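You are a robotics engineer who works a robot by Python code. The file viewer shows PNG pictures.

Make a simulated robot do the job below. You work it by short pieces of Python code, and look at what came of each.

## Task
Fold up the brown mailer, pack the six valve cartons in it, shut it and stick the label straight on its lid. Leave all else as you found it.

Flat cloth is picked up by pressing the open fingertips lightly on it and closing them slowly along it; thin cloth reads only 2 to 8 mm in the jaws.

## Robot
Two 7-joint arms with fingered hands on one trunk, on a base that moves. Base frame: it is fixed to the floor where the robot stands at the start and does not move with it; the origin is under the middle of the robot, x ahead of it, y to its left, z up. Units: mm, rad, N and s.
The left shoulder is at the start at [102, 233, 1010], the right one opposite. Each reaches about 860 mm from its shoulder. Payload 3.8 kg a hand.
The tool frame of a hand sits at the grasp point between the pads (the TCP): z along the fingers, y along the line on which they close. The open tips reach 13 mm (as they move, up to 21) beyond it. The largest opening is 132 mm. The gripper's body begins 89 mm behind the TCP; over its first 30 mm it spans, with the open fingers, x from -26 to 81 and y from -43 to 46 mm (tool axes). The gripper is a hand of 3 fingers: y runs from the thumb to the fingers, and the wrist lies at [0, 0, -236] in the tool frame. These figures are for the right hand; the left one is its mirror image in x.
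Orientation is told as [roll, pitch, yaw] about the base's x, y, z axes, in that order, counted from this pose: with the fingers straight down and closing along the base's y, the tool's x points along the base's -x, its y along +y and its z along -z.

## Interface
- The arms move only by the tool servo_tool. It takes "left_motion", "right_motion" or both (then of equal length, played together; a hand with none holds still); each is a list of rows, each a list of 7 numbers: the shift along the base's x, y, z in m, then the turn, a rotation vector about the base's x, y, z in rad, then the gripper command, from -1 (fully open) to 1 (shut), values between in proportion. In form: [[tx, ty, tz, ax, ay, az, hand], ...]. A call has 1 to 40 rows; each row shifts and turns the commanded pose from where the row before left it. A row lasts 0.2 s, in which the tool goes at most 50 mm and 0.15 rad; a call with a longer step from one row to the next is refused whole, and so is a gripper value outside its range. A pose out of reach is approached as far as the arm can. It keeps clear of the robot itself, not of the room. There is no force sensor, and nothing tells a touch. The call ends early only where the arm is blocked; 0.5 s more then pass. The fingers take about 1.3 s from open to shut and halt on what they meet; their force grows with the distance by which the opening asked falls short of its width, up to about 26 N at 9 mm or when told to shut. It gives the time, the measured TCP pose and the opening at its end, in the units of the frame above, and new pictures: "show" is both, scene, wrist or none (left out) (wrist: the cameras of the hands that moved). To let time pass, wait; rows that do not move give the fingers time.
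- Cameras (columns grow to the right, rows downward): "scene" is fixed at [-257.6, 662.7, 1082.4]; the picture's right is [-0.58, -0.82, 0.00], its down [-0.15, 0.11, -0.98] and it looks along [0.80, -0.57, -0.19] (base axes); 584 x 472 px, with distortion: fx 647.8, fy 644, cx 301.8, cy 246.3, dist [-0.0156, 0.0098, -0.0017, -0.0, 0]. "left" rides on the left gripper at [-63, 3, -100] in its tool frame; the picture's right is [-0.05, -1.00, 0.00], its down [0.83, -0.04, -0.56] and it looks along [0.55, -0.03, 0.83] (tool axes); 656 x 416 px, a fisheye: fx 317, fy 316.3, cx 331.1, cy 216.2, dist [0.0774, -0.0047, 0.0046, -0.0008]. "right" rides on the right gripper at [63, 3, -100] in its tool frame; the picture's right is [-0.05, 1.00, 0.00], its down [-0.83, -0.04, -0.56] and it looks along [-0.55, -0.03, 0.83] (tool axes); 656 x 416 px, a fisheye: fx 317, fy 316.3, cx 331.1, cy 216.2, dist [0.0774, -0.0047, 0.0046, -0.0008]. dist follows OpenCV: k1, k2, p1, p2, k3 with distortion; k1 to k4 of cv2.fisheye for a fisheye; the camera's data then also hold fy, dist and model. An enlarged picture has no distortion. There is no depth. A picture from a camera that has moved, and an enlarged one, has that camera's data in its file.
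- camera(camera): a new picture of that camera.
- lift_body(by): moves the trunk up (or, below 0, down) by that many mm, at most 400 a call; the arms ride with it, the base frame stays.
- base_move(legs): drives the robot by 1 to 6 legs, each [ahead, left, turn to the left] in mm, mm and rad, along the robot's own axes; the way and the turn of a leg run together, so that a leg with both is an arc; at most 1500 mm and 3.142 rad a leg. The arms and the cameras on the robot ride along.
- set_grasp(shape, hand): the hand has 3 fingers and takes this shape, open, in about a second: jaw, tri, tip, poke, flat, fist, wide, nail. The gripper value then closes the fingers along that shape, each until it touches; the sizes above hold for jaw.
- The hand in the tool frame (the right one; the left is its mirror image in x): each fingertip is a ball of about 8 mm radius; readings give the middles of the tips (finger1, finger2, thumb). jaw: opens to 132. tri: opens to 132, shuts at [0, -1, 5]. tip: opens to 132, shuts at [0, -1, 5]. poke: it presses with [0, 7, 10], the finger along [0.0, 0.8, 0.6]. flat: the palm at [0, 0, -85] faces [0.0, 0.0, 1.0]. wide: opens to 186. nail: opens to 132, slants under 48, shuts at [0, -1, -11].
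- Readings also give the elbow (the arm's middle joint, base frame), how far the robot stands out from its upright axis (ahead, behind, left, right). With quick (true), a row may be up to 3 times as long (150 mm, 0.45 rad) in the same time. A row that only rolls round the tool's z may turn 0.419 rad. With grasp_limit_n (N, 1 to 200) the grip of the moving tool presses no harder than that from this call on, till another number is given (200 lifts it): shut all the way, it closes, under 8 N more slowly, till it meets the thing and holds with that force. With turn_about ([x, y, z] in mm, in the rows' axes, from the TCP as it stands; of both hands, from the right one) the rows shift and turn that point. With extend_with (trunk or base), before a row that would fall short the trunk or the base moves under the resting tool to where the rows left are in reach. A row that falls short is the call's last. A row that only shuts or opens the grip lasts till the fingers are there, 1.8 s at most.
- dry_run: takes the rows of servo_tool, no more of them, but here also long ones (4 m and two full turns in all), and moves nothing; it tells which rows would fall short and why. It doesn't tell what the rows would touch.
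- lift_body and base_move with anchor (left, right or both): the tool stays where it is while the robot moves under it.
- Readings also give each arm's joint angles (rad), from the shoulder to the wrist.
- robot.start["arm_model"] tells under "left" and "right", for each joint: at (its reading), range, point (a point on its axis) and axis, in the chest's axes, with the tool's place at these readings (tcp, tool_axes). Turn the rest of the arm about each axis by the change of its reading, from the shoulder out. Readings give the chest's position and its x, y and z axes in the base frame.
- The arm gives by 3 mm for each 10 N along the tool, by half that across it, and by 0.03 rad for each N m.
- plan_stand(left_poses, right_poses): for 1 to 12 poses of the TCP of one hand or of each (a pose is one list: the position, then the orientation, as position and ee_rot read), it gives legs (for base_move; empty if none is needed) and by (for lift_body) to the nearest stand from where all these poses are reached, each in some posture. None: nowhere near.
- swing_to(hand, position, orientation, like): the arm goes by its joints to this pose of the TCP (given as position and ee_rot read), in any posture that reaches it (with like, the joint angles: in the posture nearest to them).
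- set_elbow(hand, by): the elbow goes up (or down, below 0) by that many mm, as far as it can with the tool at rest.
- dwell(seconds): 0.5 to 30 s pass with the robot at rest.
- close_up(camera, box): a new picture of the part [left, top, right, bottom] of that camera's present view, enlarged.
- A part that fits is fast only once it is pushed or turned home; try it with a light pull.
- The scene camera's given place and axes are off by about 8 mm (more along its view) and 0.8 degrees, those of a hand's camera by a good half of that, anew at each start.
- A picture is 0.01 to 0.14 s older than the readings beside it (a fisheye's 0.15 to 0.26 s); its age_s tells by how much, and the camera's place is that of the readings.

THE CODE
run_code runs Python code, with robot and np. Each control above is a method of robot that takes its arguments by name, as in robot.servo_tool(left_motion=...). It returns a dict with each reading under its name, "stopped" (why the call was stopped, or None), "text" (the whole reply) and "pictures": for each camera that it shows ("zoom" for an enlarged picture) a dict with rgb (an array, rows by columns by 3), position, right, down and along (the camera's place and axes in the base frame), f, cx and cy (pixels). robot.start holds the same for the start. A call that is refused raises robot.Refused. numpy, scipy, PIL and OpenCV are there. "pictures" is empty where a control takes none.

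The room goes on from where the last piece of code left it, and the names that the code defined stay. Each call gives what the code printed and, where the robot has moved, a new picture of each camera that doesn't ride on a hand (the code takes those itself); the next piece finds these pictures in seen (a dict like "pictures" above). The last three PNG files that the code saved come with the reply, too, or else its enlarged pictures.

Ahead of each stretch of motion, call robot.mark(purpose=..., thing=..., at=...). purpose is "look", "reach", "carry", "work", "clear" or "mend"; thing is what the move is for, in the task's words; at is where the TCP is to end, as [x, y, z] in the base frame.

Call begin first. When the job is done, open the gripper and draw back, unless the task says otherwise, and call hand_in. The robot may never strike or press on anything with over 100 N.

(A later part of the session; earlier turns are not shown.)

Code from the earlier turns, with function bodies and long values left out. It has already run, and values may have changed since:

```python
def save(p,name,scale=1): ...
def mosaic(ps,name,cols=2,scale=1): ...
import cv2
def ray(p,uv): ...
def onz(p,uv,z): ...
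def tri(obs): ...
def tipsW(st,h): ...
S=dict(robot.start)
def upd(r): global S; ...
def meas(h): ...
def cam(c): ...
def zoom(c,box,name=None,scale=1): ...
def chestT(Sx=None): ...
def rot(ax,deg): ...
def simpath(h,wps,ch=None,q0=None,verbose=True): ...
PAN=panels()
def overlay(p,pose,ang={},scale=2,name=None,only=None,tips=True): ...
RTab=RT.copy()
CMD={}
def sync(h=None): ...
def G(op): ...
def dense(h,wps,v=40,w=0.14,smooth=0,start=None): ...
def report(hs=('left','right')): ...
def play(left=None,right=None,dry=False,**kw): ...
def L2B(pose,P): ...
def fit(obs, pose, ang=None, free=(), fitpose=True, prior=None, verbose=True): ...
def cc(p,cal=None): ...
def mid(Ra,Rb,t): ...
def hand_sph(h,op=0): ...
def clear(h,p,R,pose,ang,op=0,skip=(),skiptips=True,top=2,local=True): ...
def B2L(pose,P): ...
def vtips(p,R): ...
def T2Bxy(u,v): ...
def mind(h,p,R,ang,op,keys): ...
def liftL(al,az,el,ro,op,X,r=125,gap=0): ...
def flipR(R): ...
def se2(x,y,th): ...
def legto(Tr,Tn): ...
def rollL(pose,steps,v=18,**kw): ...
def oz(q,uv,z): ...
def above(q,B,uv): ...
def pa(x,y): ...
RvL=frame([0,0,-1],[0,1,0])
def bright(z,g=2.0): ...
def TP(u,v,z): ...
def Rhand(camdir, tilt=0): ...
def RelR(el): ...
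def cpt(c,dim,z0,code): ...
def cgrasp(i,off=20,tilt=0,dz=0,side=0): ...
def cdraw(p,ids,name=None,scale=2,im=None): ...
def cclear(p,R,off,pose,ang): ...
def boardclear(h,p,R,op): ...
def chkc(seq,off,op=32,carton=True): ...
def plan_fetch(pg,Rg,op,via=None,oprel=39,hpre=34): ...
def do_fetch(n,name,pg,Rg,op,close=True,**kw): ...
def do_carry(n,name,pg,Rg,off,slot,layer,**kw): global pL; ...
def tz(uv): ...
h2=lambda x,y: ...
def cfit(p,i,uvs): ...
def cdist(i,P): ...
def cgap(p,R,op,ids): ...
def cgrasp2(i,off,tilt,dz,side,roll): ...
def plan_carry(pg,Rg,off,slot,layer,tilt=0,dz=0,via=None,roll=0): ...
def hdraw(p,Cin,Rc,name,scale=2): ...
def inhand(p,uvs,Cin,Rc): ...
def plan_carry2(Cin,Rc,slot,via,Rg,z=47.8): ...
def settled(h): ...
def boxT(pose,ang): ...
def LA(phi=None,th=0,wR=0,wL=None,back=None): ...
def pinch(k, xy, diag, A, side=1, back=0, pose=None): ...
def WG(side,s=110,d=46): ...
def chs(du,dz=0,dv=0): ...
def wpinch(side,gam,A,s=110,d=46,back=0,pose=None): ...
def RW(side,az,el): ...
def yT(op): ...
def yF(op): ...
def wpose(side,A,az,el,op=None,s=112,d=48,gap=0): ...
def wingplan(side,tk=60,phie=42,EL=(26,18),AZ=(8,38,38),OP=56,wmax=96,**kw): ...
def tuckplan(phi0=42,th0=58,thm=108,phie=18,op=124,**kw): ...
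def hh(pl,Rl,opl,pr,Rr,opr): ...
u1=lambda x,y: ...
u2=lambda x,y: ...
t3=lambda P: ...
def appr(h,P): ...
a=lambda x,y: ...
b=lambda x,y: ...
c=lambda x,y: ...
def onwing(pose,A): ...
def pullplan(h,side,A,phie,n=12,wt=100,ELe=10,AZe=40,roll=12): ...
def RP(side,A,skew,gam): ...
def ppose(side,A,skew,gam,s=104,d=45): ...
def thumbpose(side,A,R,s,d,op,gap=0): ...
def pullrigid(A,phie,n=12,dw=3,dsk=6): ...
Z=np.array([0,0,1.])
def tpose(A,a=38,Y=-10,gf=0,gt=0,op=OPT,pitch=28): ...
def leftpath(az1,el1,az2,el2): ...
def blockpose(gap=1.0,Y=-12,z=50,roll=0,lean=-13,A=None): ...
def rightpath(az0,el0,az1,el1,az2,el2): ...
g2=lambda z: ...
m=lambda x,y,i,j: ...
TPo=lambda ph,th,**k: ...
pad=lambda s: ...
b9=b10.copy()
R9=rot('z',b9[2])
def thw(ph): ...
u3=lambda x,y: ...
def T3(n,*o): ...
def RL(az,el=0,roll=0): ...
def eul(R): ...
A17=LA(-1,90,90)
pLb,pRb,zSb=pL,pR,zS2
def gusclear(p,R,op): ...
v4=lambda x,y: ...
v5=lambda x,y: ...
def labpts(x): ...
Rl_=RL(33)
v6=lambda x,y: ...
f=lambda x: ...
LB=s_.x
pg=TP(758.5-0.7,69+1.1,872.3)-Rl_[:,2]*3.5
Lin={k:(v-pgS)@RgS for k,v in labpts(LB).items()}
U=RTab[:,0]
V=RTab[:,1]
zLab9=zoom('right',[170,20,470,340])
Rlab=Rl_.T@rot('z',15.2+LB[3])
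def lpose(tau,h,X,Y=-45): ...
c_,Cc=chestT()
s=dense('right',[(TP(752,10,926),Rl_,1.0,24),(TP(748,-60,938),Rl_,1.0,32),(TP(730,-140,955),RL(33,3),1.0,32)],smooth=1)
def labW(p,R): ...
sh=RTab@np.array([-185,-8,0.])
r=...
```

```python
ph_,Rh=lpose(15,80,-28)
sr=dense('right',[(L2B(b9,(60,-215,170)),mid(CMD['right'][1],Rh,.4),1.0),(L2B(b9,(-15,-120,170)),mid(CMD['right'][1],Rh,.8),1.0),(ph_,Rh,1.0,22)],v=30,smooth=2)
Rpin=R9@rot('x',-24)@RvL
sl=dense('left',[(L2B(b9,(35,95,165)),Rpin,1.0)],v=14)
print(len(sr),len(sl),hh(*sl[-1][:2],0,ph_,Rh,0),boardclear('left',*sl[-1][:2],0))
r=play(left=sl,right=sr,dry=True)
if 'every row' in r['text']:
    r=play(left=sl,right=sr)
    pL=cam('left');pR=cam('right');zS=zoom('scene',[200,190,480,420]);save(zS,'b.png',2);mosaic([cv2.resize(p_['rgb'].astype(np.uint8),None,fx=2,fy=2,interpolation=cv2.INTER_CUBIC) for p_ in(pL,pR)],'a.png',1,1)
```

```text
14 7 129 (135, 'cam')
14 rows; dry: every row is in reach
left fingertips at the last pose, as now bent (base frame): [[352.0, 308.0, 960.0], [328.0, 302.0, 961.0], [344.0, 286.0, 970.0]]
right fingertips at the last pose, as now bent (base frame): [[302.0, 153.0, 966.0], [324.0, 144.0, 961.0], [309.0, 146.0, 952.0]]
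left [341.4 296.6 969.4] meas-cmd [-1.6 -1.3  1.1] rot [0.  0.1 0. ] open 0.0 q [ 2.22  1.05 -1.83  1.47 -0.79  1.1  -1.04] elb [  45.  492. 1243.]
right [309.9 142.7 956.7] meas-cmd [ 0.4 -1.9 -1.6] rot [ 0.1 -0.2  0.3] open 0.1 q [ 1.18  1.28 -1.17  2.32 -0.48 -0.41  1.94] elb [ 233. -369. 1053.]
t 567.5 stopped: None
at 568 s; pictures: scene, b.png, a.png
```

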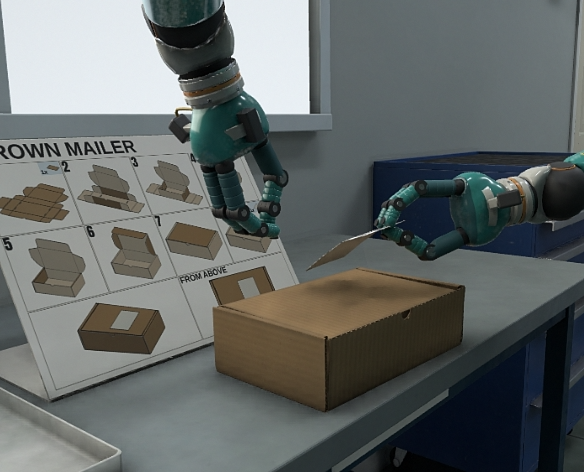

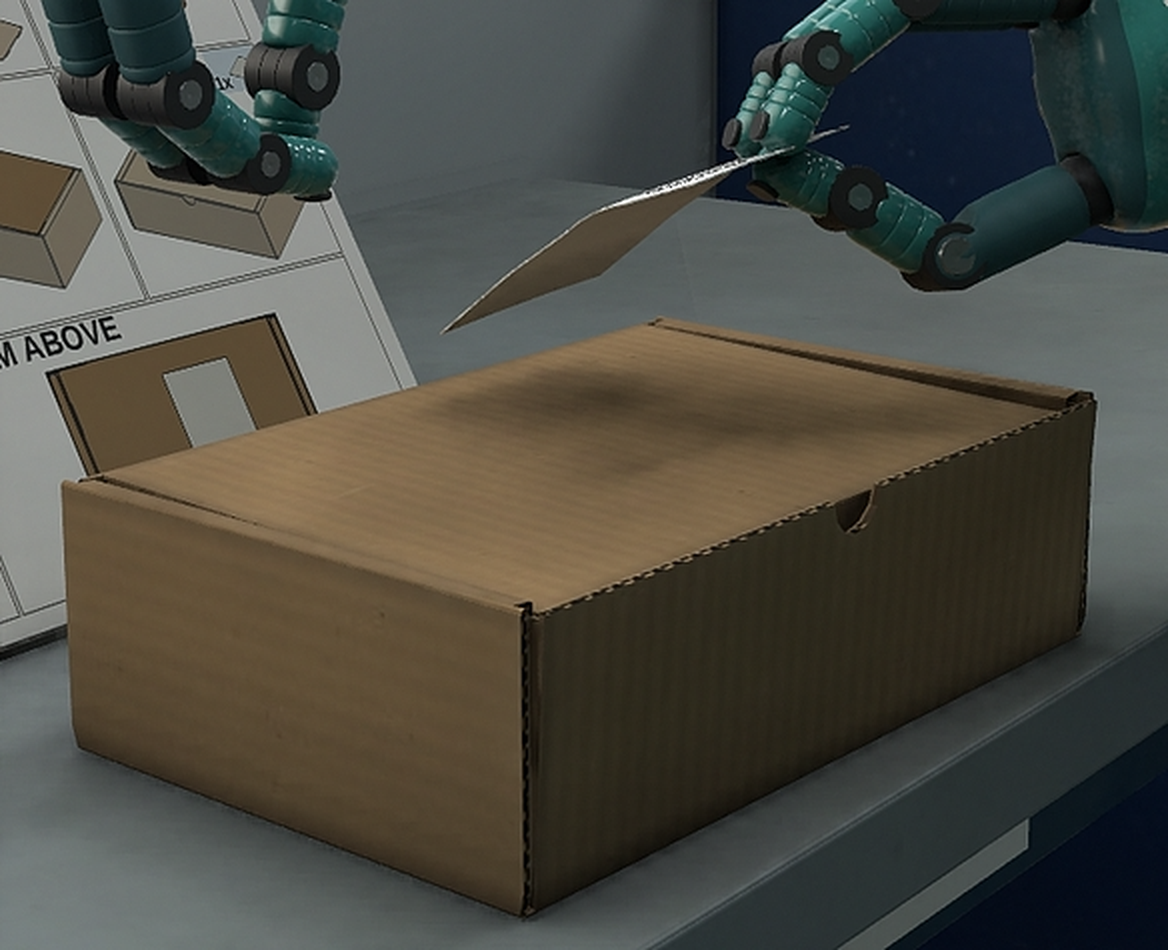

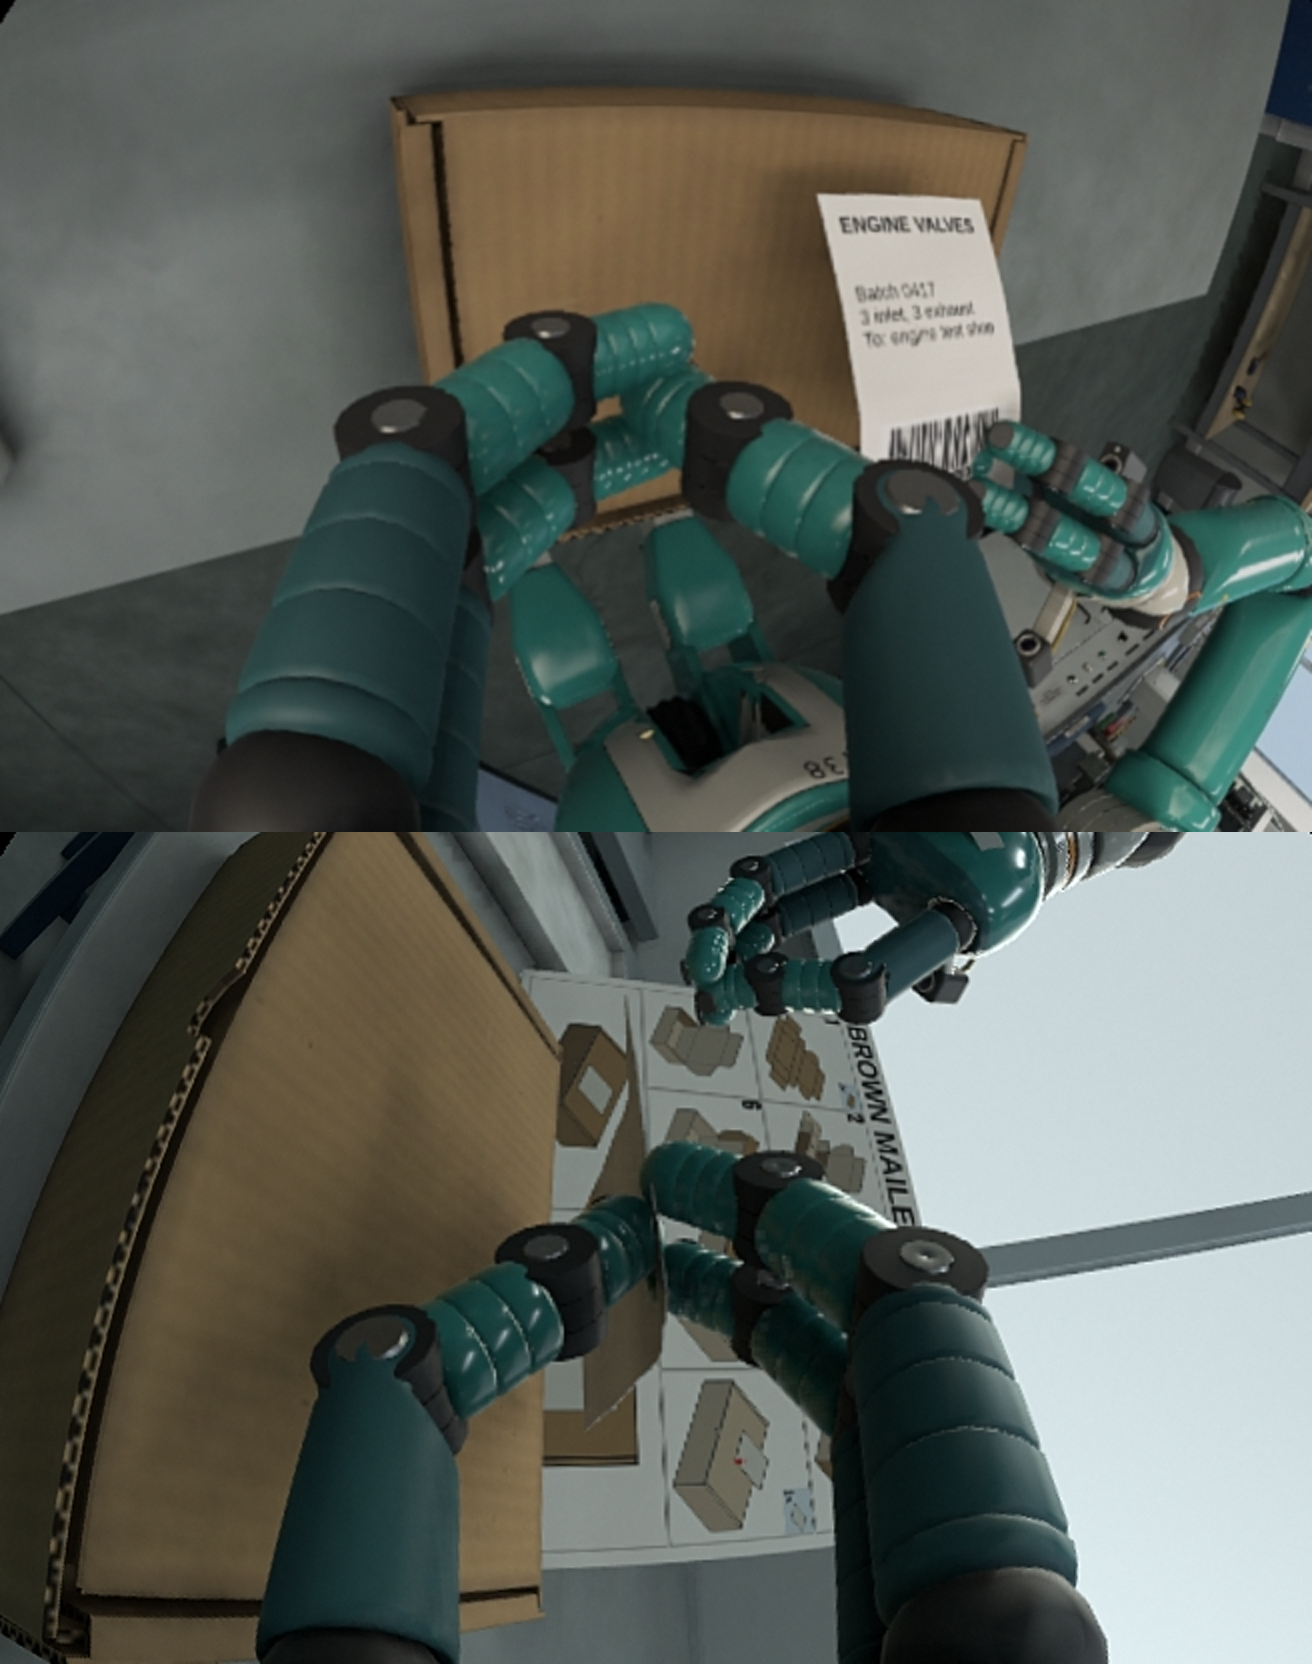

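```python
print({k:np.round(PAN[k][3],1).tolist() for k in('outL','base')})
zLa=zoom('left',[385,45,545,245]);zLb=zoom('left',[170,30,330,210]);zSa=zoom('scene',[290,200,410,290]);zRa=zoom('right',[250,60,400,320])
mosaic([zLb['rgb'],zLa['rgb']],'a.png',2,1.4);mosaic([zSa['rgb'],zRa['rgb']],'b.png',2,1.4);print(zSa['rgb'].shape,zRa['rgb'].shape)
```

```text
{'outL': [[-84.3, 131.0], [-84.3, 207.5], [84.3, 207.5], [84.3, 131.0]], 'base': [[-82.5, -131.0], [82.5, -131.0], [82.5, 131.0], [-82.5, 131.0]]}
(475, 584, 3) (656, 656, 3)
at 568 s; pictures: a.png, b.png
```

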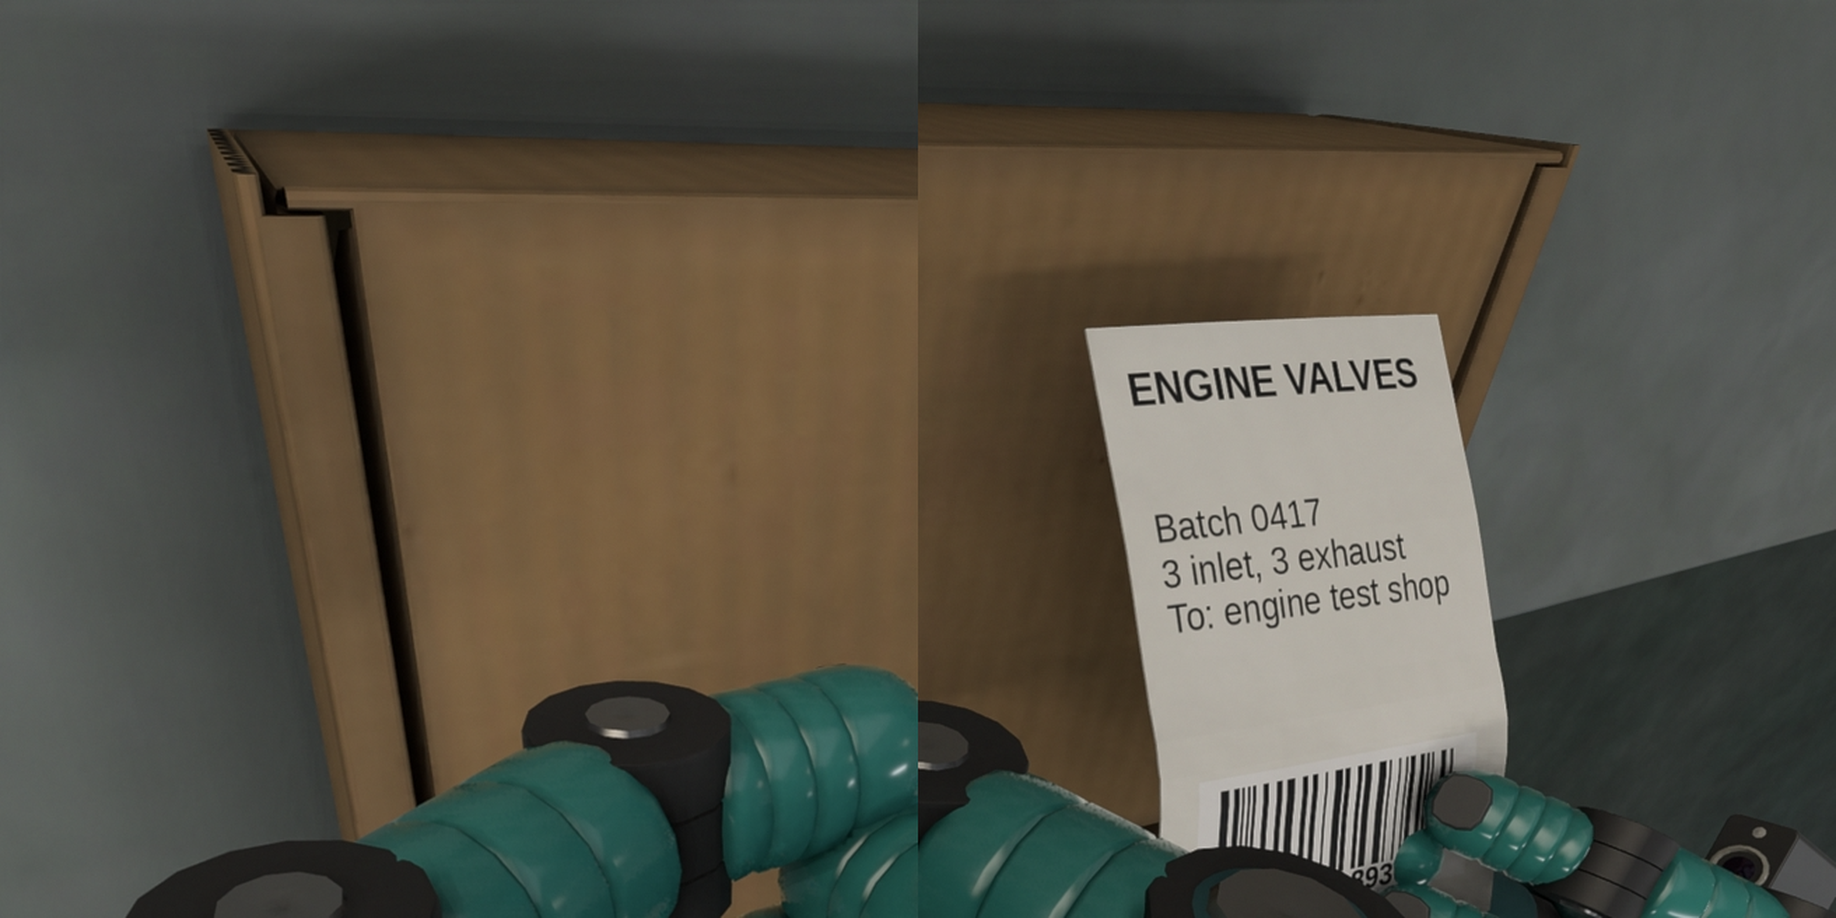

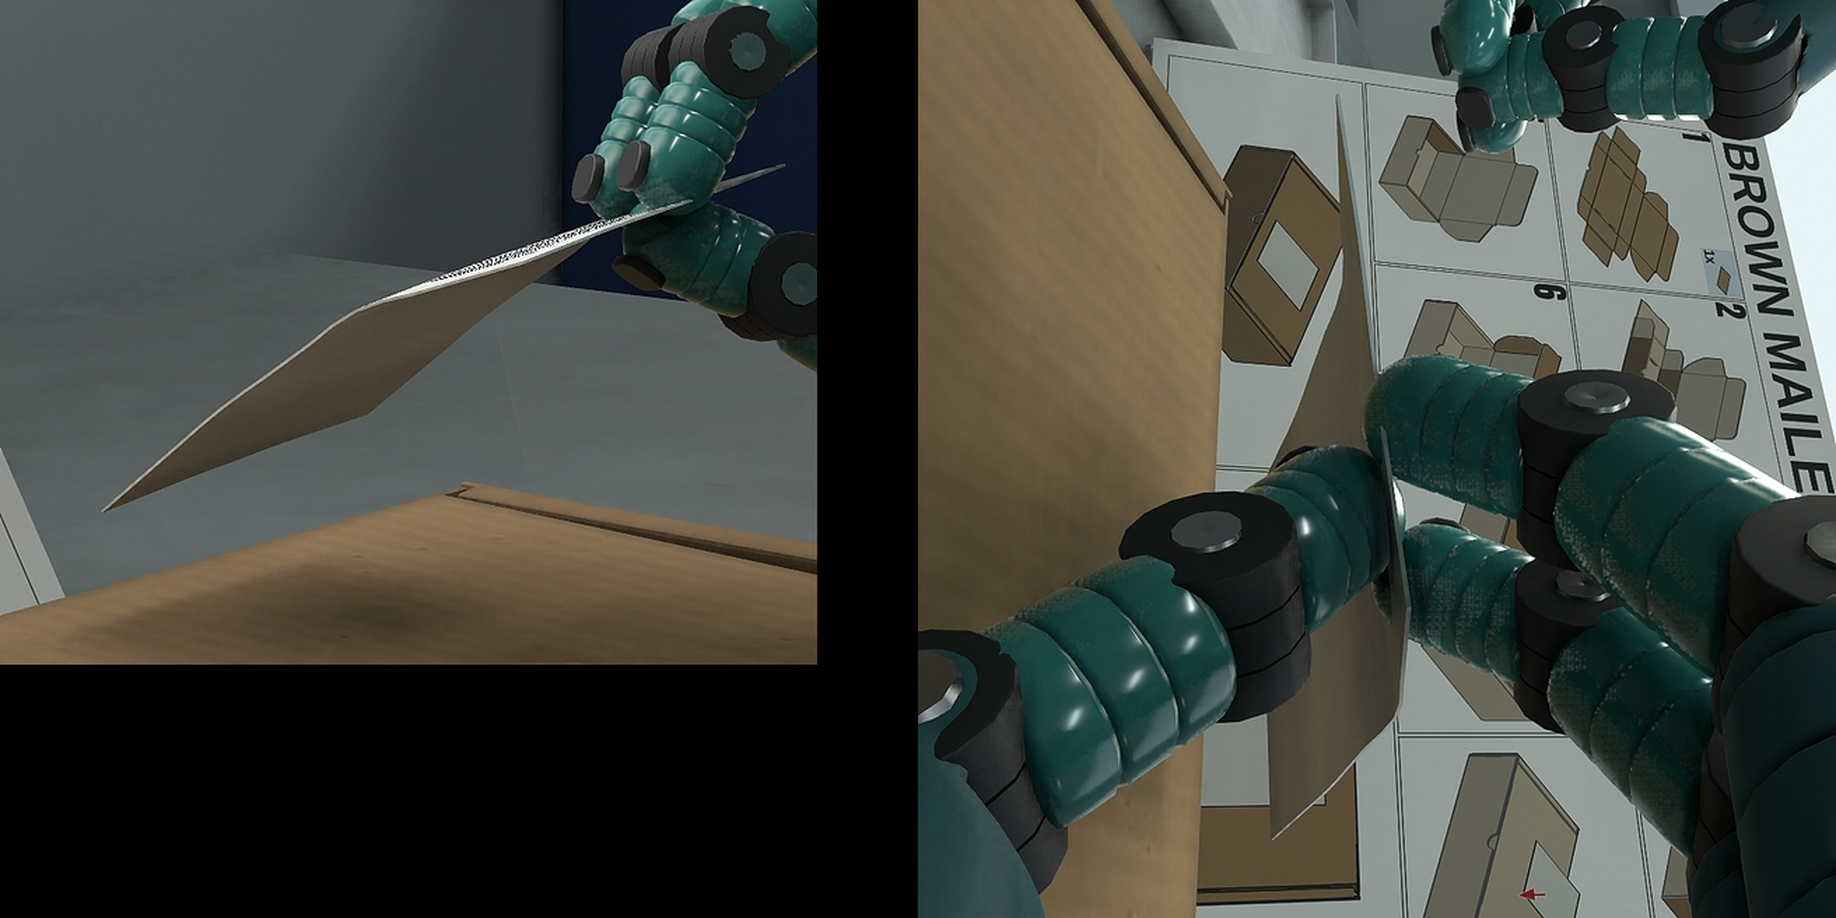

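```python
w0=lambda x,y:np.array([x,y])/1.4;w1=lambda x,y:np.array([x-918,y])/1.4
obs=[(zLa,'outR',(84.3,-207.5,-3),w1(1578,146)),(zSa,'outR',(84.3,-207.5,-3),w0(464,484)),(zLb,'outL',(84.3,207.5,-3),w0(236,174)),(zS,'outL',(84.3,207.5,-3),c(62,482)),(zRa,'outL',(84.3,207.5,-3),w1(1231,192)),
(zS,'outL',(-84.3,207.5,-3),c(519,606)),(zS,'outR',(-84.3,-207.5,-3),c(1092,393)),(zS,'base',(-84.3,132,-3),c(524,916)),(zS,'base',(84.3,132,-3),c(79,746)),(pR,'outR',(84.3,-207.5,-3),h2(543,1616-832)),
(zLb,'outL',((84.3,207.5,-3),(-84.3,207.5,-3)),w0(350,830),'line'),(zLa,'outR',((84.3,-207.5,-3),(-84.3,-207.5,-3)),w1(1467,440),'line')]
b11,_=fit(obs,b9,A17);print(B2L(b9,np.r_[b11[:2],803.3]).round(1))
def TL(n,*o,pose=b11):
    P,e=tri([(cc(z),uv) for z,uv in o]);print(n,B2L(pose,P).round(1),np.round(e,1));return P
Pfl=TL('far-left',(zLa,w1(1086,329)),(zSa,w0(103,511)))
Pfr=TL('far-right',(zLa,w1(1437,315)),(zSa,w0(368,414)),(zRa,w1(1273,839)))
TL('far-right L+R',(zLa,w1(1437,315)),(zRa,w1(1273,839)))
TL('near-left',(zSa,w0(690,200)),(zRa,w1(1338,95)))
TL('near-right',(zSa,w0(785,165)),(zRa,w1(1383,428)))
TL('box corner BR',(zLa,w1(1578,146)),(zSa,w0(464,484)))
pm=settled('right');Rm=meas('right')[1];print('by grasp',{k:B2L(b11,pm+Rm@v).round(1) for k,v in Lin.items()})
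for zf in(102,106):
    a1,a2=B2L(b11,onz(cc(zLa),w1(1086,329),803.3+zf)[0]),B2L(b11,onz(cc(zLa),w1(1437,315),803.3+zf)[0]);print(zf,a1.round(1),a2.round(1),'yaw',np.degrees(np.arctan2(a2[0]-a1[0],a1[1]-a2[1])).round(2))
```

```text
pose [328.  198.7  11.8 803.3] {'front': 89.0, 'back': 86.6, 'feR': 90.0, 'beR': 90.0, 'outR': 90.0, 'topR': 90.0, 'inR': 90.0, 'feL': 90.0, 'beL': 90.0, 'outL': 90.0, 'topL': 90.0, 'inL': 90.0, 'lid': 94.4, 'tuck': 90.0, 'wR': 90.0, 'wL': 90.0} res [ 0.  -1.5  1.4 -0.  -0.7 -2.7  0.1  0.2  0.9  2.7  1.2  1.6  2.1  0.3  1.2  2.1 -0.9  1.1  1.1 -1.8 -0.3 -0.4]
[-0.4  1.1  0. ]
far-left [56.7  8.2 99.1] [2.9 2.4]
far-right [ 58.  -69.5 103.5] [5.1 4.9 3.6]
far-right L+R [ 56.9 -70.4 103.4] [2.1 1.5]
near-left [-57.3 -11.5 162.1] [ 7.9 11. ]
near-right [-48.5 -51.1 162.8] [5.1 7.9]
box corner BR [  83.  -129.4   76.4] [2.7 2.5]
by grasp {'nr': array([-40.4, -64.7, 159.7]), 'nl': array([-41. ,  13.9, 159.8]), 'fr': array([ 69.8, -63.8, 130.5]), 'fl': array([ 69.2,  14.9, 130.6])}
102 [ 57.    9.8 102. ] [ 56.4 -71.6 102. ] yaw -0.42
106 [ 58.  13. 106.] [ 57.4 -66.3 106. ] yaw -0.42
at 568 s; pictures: none, as the robot has not moved
```

```python
b9old=b9.copy();R9old=R9.copy();b9=b11.copy();R9=rot('z',b9[2]);Xv,Yv=R9[:,0],R9[:,1]
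p,R,g=CMD['right'];Pp=p+R[:,2]*3.5;Pp0=B2L(b9,Pp);print('pinch now',Pp0.round(1))
Rc=rot(Z,-0.4)@rot(Xv,3.0)@R
far=(Pfl+Pfr)/2;farn=B2L(b9,Pp+(Rc@R.T)@(far-Pp));print('far edge after turning',farn.round(1))
off=np.array([58,-20,75.4])-farn;Pt=Pp0+off;print('pinch at touch',Pt.round(1))
def lay(dtau,dX,dz):
    Rr=rot(Yv,dtau)@Rc;return L2B(b9,Pt+[dX,0,dz])-Rr[:,2]*3.5,Rr,1.0
r=play(right=dense('right',[lay(0,0,14),lay(0,0,4.5)],v=7))
zLa=zoom('left',[365,35,525,235]);zSa=zoom('scene',[285,215,405,305]);zRa=zoom('right',[250,60,400,320]);mosaic([zLa['rgb'],zSa['rgb']],'a.png',2,1.4)
```

```text
pinch now [-27.4 -46.2 154.5]
far edge after turning [ 57.4 -28.5 102.2]
pinch at touch [-26.8 -37.7 127.7]
right [309.3 152.6 935.3] meas-cmd [ 1.  -0.4 -0.5] rot [ 0.1 -0.1 -0.2] open 0.1 q [ 1.06  1.18 -1.12  2.27 -0.62 -0.42  1.99] elb [ 229. -360. 1018.]
t 568.9 stopped: None
at 569 s; pictures: scene, a.png
```

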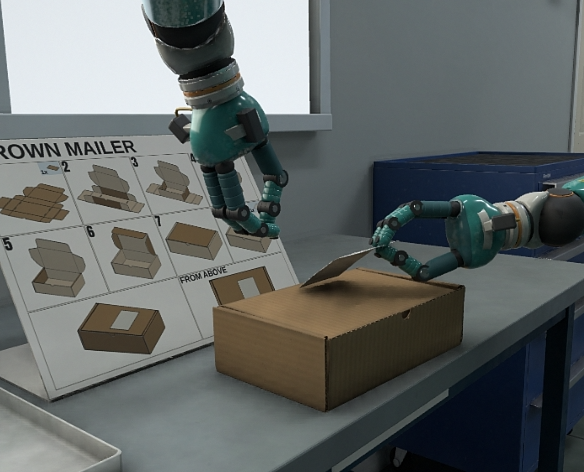

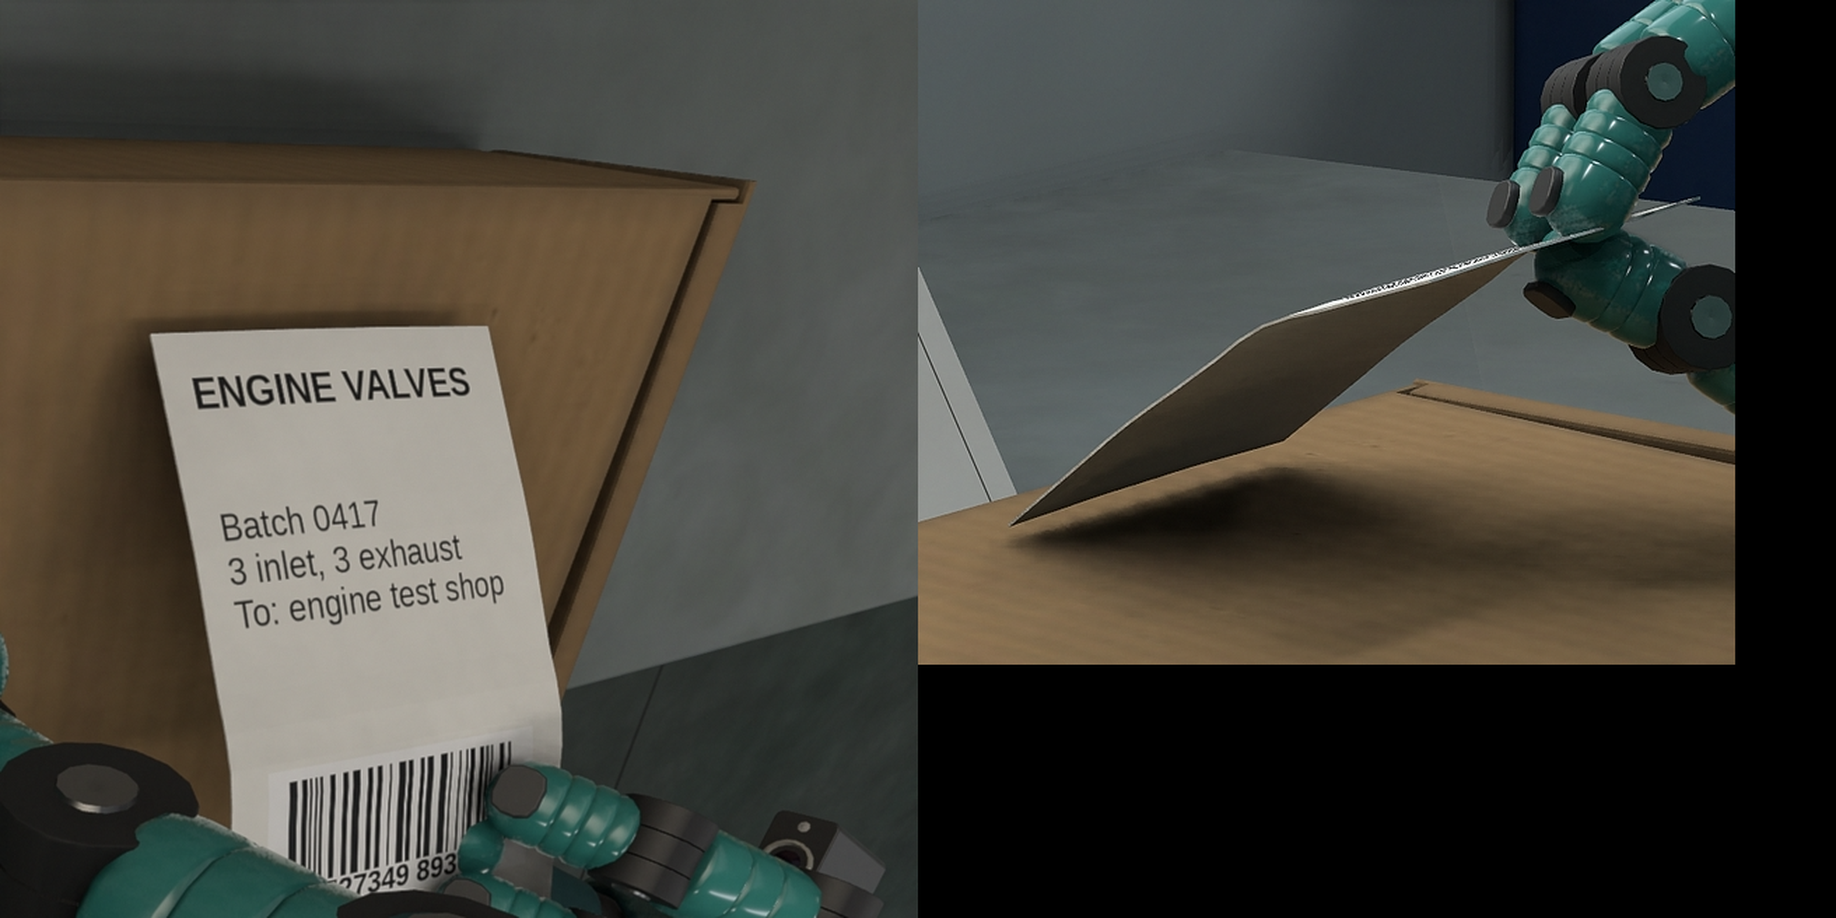

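```python
Pfl=TL('far-left',(zLa,w0(151,334)),(zSa,w1(1011,525)),pose=b9);Pfr=TL('far-right',(zLa,w0(488,326)),(zSa,w1(1285,440)),pose=b9)
q=cc(zLa)
def yawz(u1_,u2_,z1,z2=None):
    a1,a2=B2L(b9,onz(q,u1_,803.3+z1)[0]),B2L(b9,onz(q,u2_,803.3+(z2 or z1))[0]);print(a1.round(1),a2.round(1),'yaw',np.degrees(np.arctan2(a2[0]-a1[0],a1[1]-a2[1])).round(2))
yawz(w0(151,334),w0(488,326),79,80.5);yawz(w0(20,181),w0(700,186),75.9)
a1,a2=[B2L(b9,onz(q,u,803.3+76.5)[0]) for u in(w0(753,183),w0(566,690))];print('right wall',a1.round(1),a2.round(1),np.degrees(np.arctan2(a1[1]-a2[1],a1[0]-a2[0])).round(2))
```

```text
far-left [58.7 17.  79.4] [6.4 5.8]
far-right [ 58.4 -59.   81.3] [6.  5.7]
[57.7 15.2 79. ] [ 57.3 -62.   80.5] yaw -0.27
[80.1 41.3 75.9] [  81.8 -115.    75.9] yaw 0.62
right wall [  82.6 -130.1   76.5] [ -34.9 -132.6   76.5] 1.24
at 569 s; pictures: none, as the robot has not moved
```

```python
Rc=rot(Z,0.9)@rot(Xv,0.8)@Rc;Pt=Pt+[-1,2.3,0]
s=[lay(0,0,2.5),lay(0,0,0),lay(5,-4,-5),lay(10,-7,-10),lay(16,-8.5,-14),lay(23,-9.5,-17.5)]
cl=[clear('right',p,R,b9,A17,op=0,local=False,skiptips=False,top=1)[0] for p,R,g in s];print(cl)
if min(cl)[0]>=2:
    r=play(right=s)
    zLa=zoom('left',[365,35,525,235]);zSa=zoom('scene',[290,215,450,335]);mosaic([zLa['rgb'],zSa['rgb']],'a.png',2,1.4)
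```

```text
[(11, 'lid', 'pipT'), (9, 'lid', 'pipT'), (7, 'lid', 'pipT'), (5, 'lid', 'pipT'), (4, 'front', 'pipT'), (5, 'front', 'pipT')]
right [298.2 153.6 914.8] meas-cmd [0.3 0.5 0.4] rot [-0.1  0.2 -0.2] open 0.1 q [ 1.25  1.24 -1.26  2.28 -0.23 -0.36  2.1 ] elb [ 247. -355. 1057.]
t 570.5 stopped: None
at 571 s; pictures: scene, a.png
```

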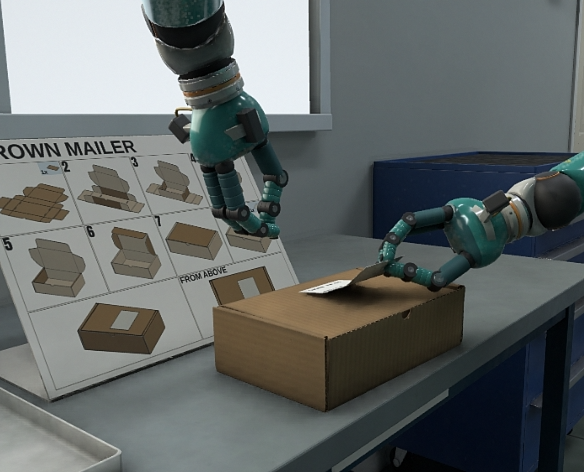

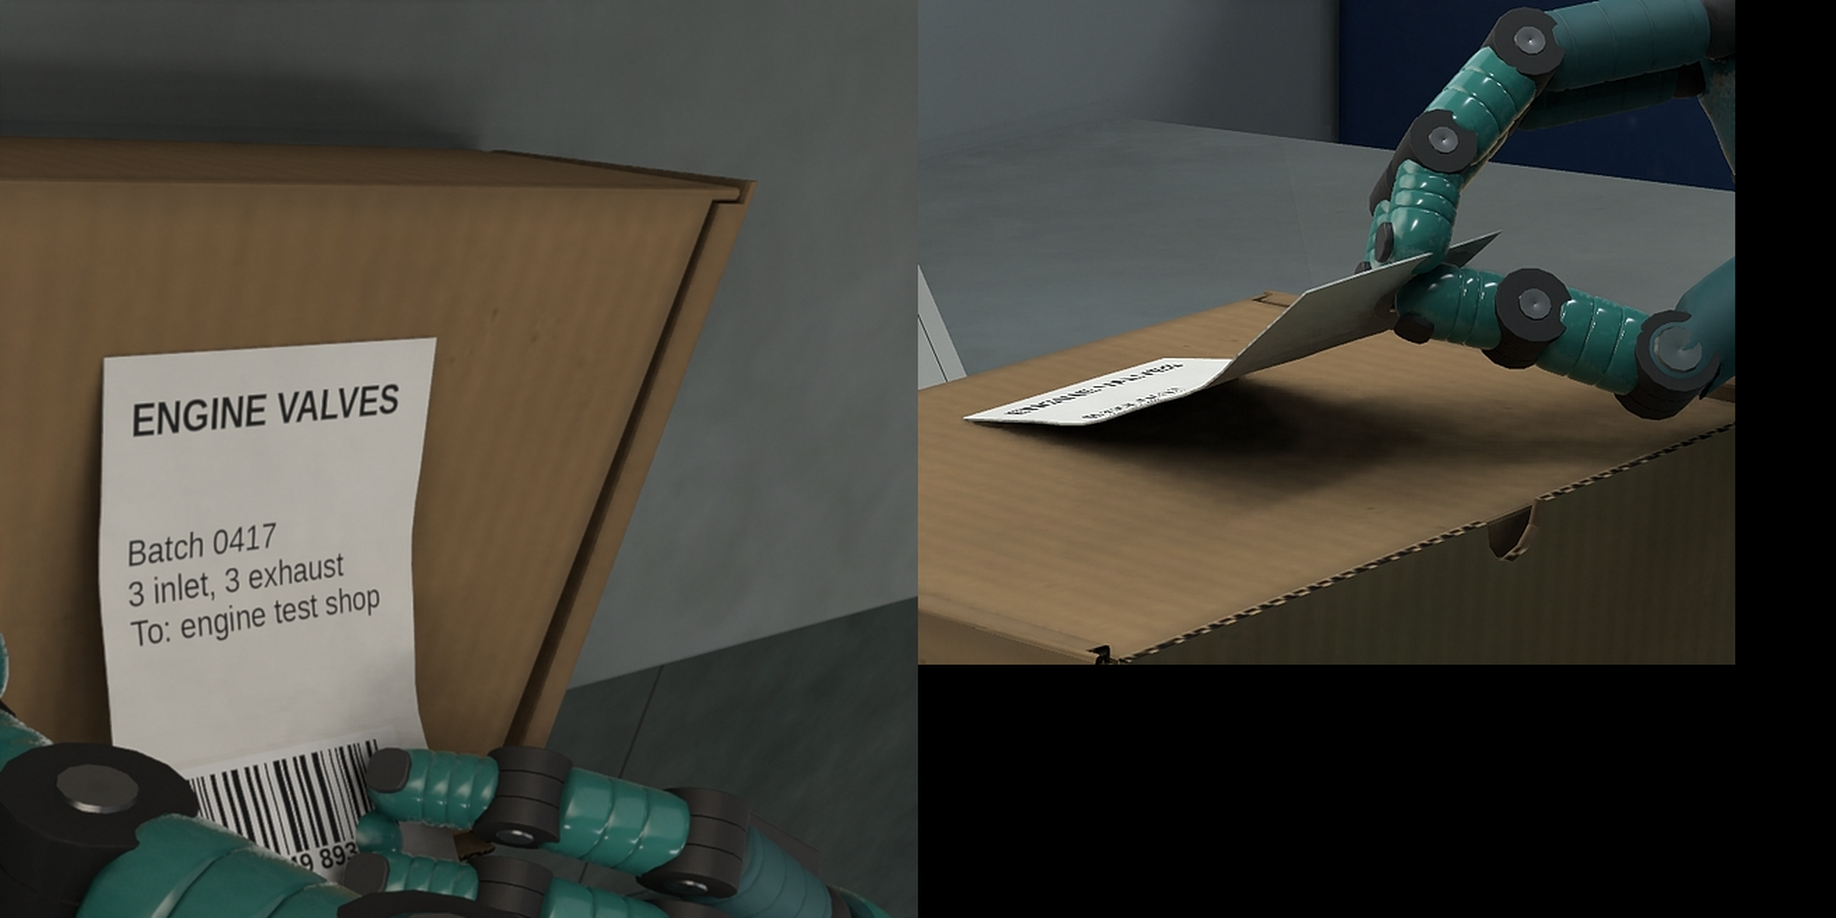

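```python
import inspect
pL=cam('left');pR=cam('right');zS=zoom('scene',[290,215,450,335])
zLa=zoom('left',[365,35,525,235])
mosaic([pL,pR],'a.png',1,1.0)
save(zLa,'b.png',1.4);save(zS,'c.png',1.5)
print(zLa['rgb'].shape,zS['rgb'].shape)
```

```text
(656, 656, 3) (475, 584, 3)
at 571 s; pictures: a.png, b.png, c.png
```

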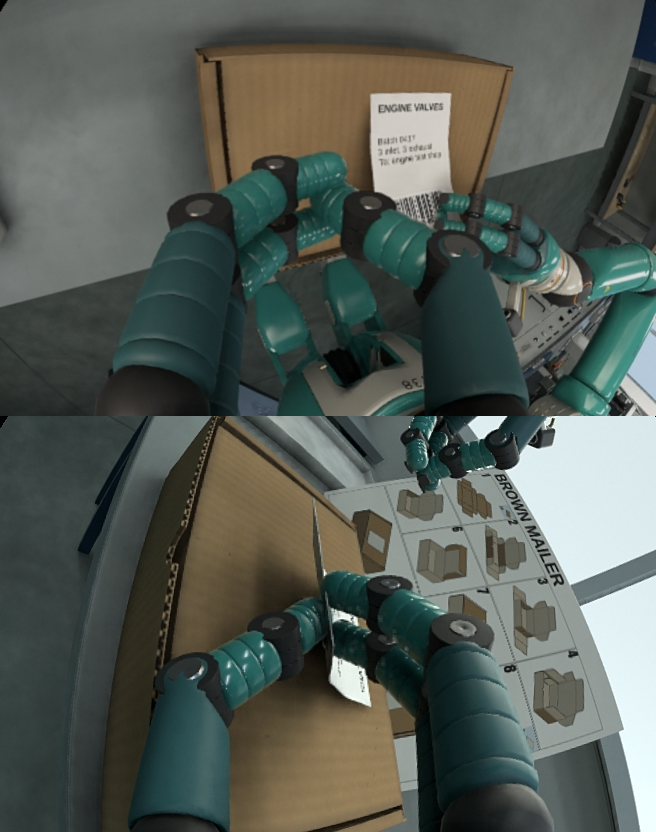

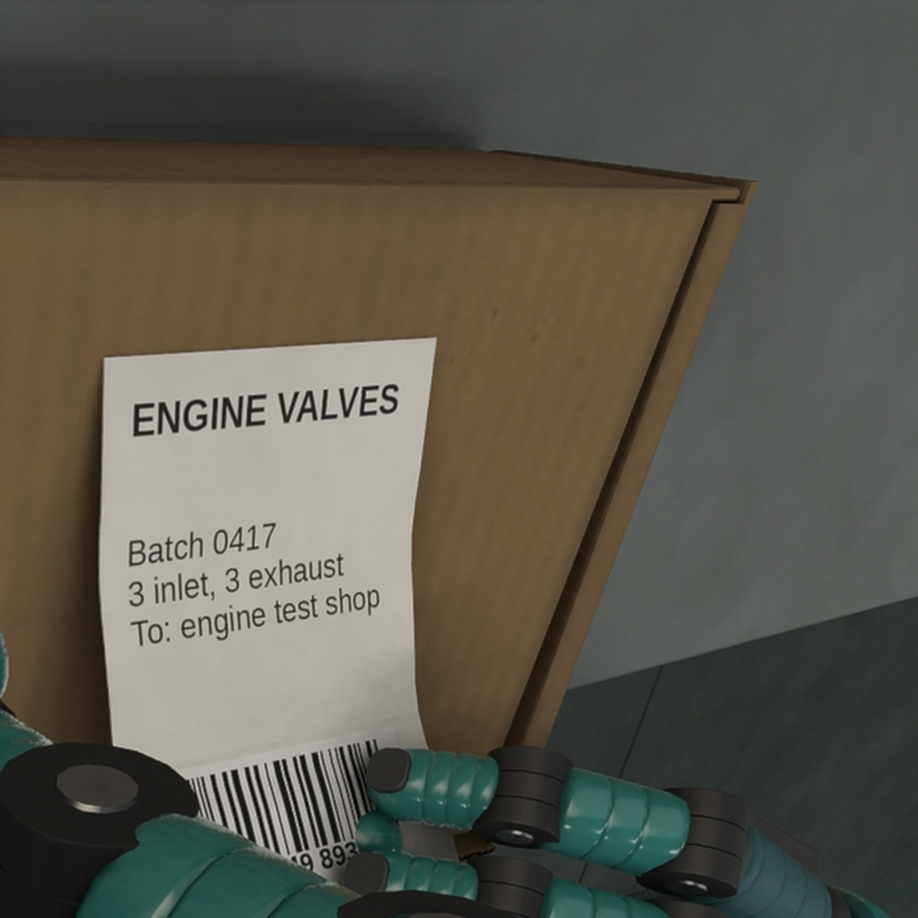

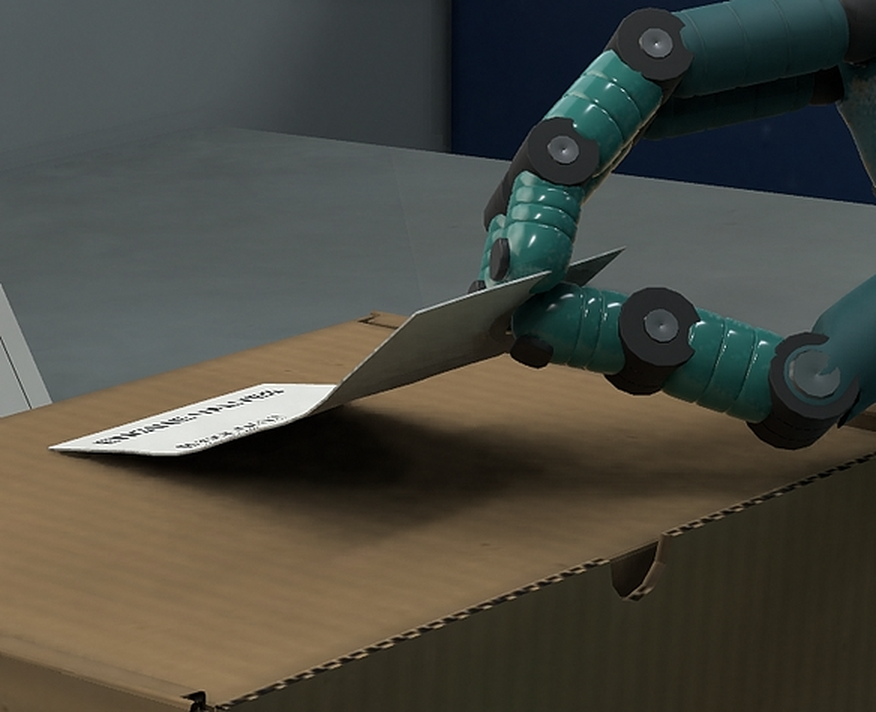

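```python
q=cc(zLa)
yawz(w0(104,358),w0(436,338),76)
yawz(w0(20,181),w0(700,186),76.5)
for uv,z in [((104,358),76),((436,338),76),((99,555),77.5),((412,535),77.5),((713,201),76),((520,745),72.5)]:
    print(B2L(b9,onz(q,w0(*uv),803.3+z)[0]).round(1))
zb=zoom('right',[320,60,420,170]);save(zb,'a.png')
zc=zoom('right',[290,170,400,310]);save(zc,'b.png')
```

```text
[53.4 22.3 76. ] [ 54.5 -53.8  76. ] yaw 0.81
[80.1 41.7 76.5] [  81.8 -114.    76.5] yaw 0.62
[53.4 22.3 76. ]
[ 54.5 -53.8  76. ]
[18.1 18.9 77.5]
[ 14.4 -60.6  77.5]
[  79.1 -120.3   76. ]
[ -52.7 -128.    72.5]
at 571 s; pictures: a.png, b.png
```

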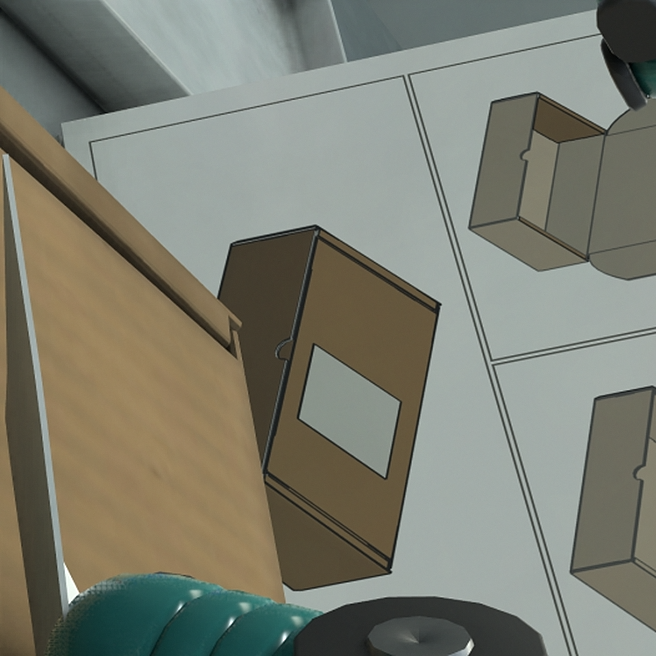

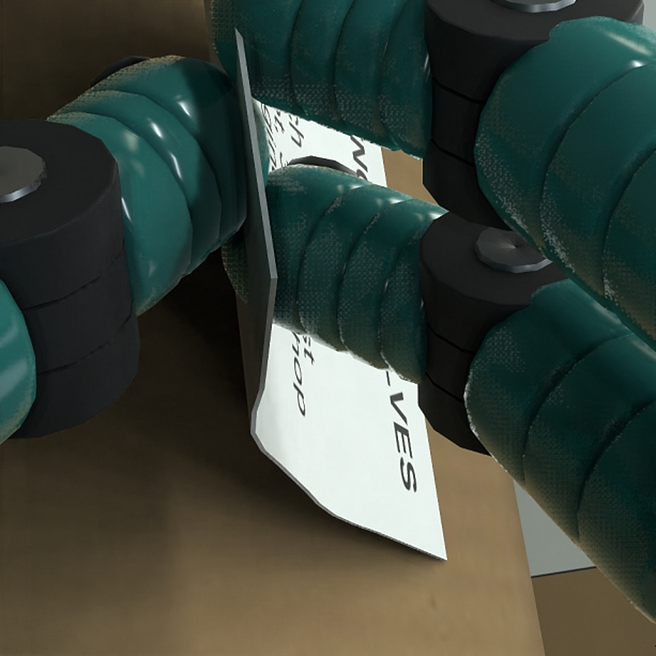

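```python
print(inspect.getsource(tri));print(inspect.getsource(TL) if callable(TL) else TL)
s15=lambda x,y:np.array([x,y])/1.5
def T2(obs):
    A=np.zeros((3,3));b=np.zeros(3);L=[]
    for p,uv in obs:
        qq=cc(p);d=ray(qq,np.array(uv,float))[0];d=d/np.linalg.norm(d);M=np.eye(3)-np.outer(d,d);A+=M;b+=M@qq['position'];L.append((M,qq['position']))
    X=np.linalg.solve(A,b);return B2L(b9,X).round(1),[round(float(np.linalg.norm(M@(X-o))),1) for M,o in L]
print('farL',T2([(zLa,w0(104,358)),(zS,s15(50,449))]))
print('farR',T2([(zLa,w0(436,338)),(zS,s15(265,383))]),T2([(zLa,w0(436,338)),(zc,(446,559))]))
print('j1L',T2([(zLa,w0(99,555)),(zS,s15(180,455))]))
print('j1R',T2([(zLa,w0(412,535)),(zc,(335,517))]))
print('j2R',T2([(zLa,w0(415,700)),(zc,(255,440))]))
print('lid backR',T2([(zLa,w0(755,181)),(zS,s15(362,316))]))
print(B2L(b9,tipsW(S,'right')).round(1),B2L(b9,tipsW(S,'left')).round(1),S['right_opening'] if 'right_opening' in S else S.keys())
```

```text
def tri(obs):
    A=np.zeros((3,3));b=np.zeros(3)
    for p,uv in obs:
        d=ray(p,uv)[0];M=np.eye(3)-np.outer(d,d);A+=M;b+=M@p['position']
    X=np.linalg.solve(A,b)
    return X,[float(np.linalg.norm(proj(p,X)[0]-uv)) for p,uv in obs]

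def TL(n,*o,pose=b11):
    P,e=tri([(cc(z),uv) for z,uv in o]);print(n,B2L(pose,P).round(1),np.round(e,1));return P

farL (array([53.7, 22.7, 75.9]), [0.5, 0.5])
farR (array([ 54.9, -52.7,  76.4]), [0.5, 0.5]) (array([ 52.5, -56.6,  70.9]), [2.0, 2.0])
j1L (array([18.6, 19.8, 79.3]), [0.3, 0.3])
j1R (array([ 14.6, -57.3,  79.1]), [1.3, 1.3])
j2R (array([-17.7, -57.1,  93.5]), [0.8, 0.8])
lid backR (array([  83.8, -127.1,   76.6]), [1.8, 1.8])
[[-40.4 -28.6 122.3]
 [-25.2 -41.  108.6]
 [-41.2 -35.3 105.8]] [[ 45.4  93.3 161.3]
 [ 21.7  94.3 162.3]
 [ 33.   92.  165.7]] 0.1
at 571 s; pictures: none, as the robot has not moved
```

```python
def pressP(X,Y,z,R=Rpin,op=5):
    return L2B(b9,[X,Y,z])-R@np.array([0,yF(op),4.5])
pr,Rr,_=CMD['right']
for z in (100,85.3,82.5):
    p=pressP(36,-15,z);print(z,clear('left',p,Rpin,b9,A17,op=5,local=False,skiptips=False,top=3),clear('left',p,Rpin,b9,A17,op=5,local=False,skiptips=True,top=2),hh(p,Rpin,5,pr,Rr,0),boardclear('left',p,Rpin,5))
s,names=hand_sph('left',5);p=pressP(36,-15,85.3)
Cw=B2L(b9,s[:,:3]@Rpin.T+p)
for n,c,r in sorted(zip(names,Cw.tolist(),s[:,3]),key=lambda t:t[1][2]-t[2])[:10]: print(n,np.round(c,1),r)
wl=[(pressP(36,10,125),Rpin,G(5),30),(pressP(36,-15,98),Rpin,G(5),20),(pressP(36,-15,89),Rpin,G(5),6)]
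sl=dense('left',wl,smooth=1);play(left=sl,dry=True)
```

```text
100 [(18, 'lid', 'tip1'), (38, 'back', 'tip1'), (86, 'wR', 'tipT')] [(29, 'lid', 'dip1'), (45, 'back', 'dip1')] 44 (119, 'cam')
85.3 [(4, 'lid', 'tip1'), (32, 'back', 'tip1'), (79, 'base', 'tip1')] [(14, 'lid', 'dip1'), (36, 'back', 'dip1')] 47 (113, 'cam')
82.5 [(1, 'lid', 'tip1'), (31, 'back', 'tip1'), (76, 'base', 'tip1')] [(12, 'lid', 'dip1'), (35, 'back', 'dip1')] 48 (112, 'cam')
tip1 [ 48.  -14.7  85.7] 7.0
tip2 [ 24.  -14.9  85.7] 7.0
tip1+ [47.9 -4.6 91.6] 7.5
tip2+ [23.9 -4.7 91.6] 7.5
tipT [ 36.1 -33.6  95.2] 8.0
dip1 [47.9  5.6 97.6] 8.0
dip2 [23.9  5.5 97.6] 8.0
dip1+ [ 47.9  13.4 104.7] 8.333333333333334
dip2+ [ 23.9  13.2 104.7] 8.333333333333334
tipT+ [ 36.1 -36.5 106.9] 8.5
8 rows; dry: every row is in reach
left fingertips at the last pose, as now bent (base frame): [[378.0, 186.0, 897.0], [354.0, 182.0, 898.0], [367.0, 182.0, 901.0]]
at 571 s; pictures: scene
```

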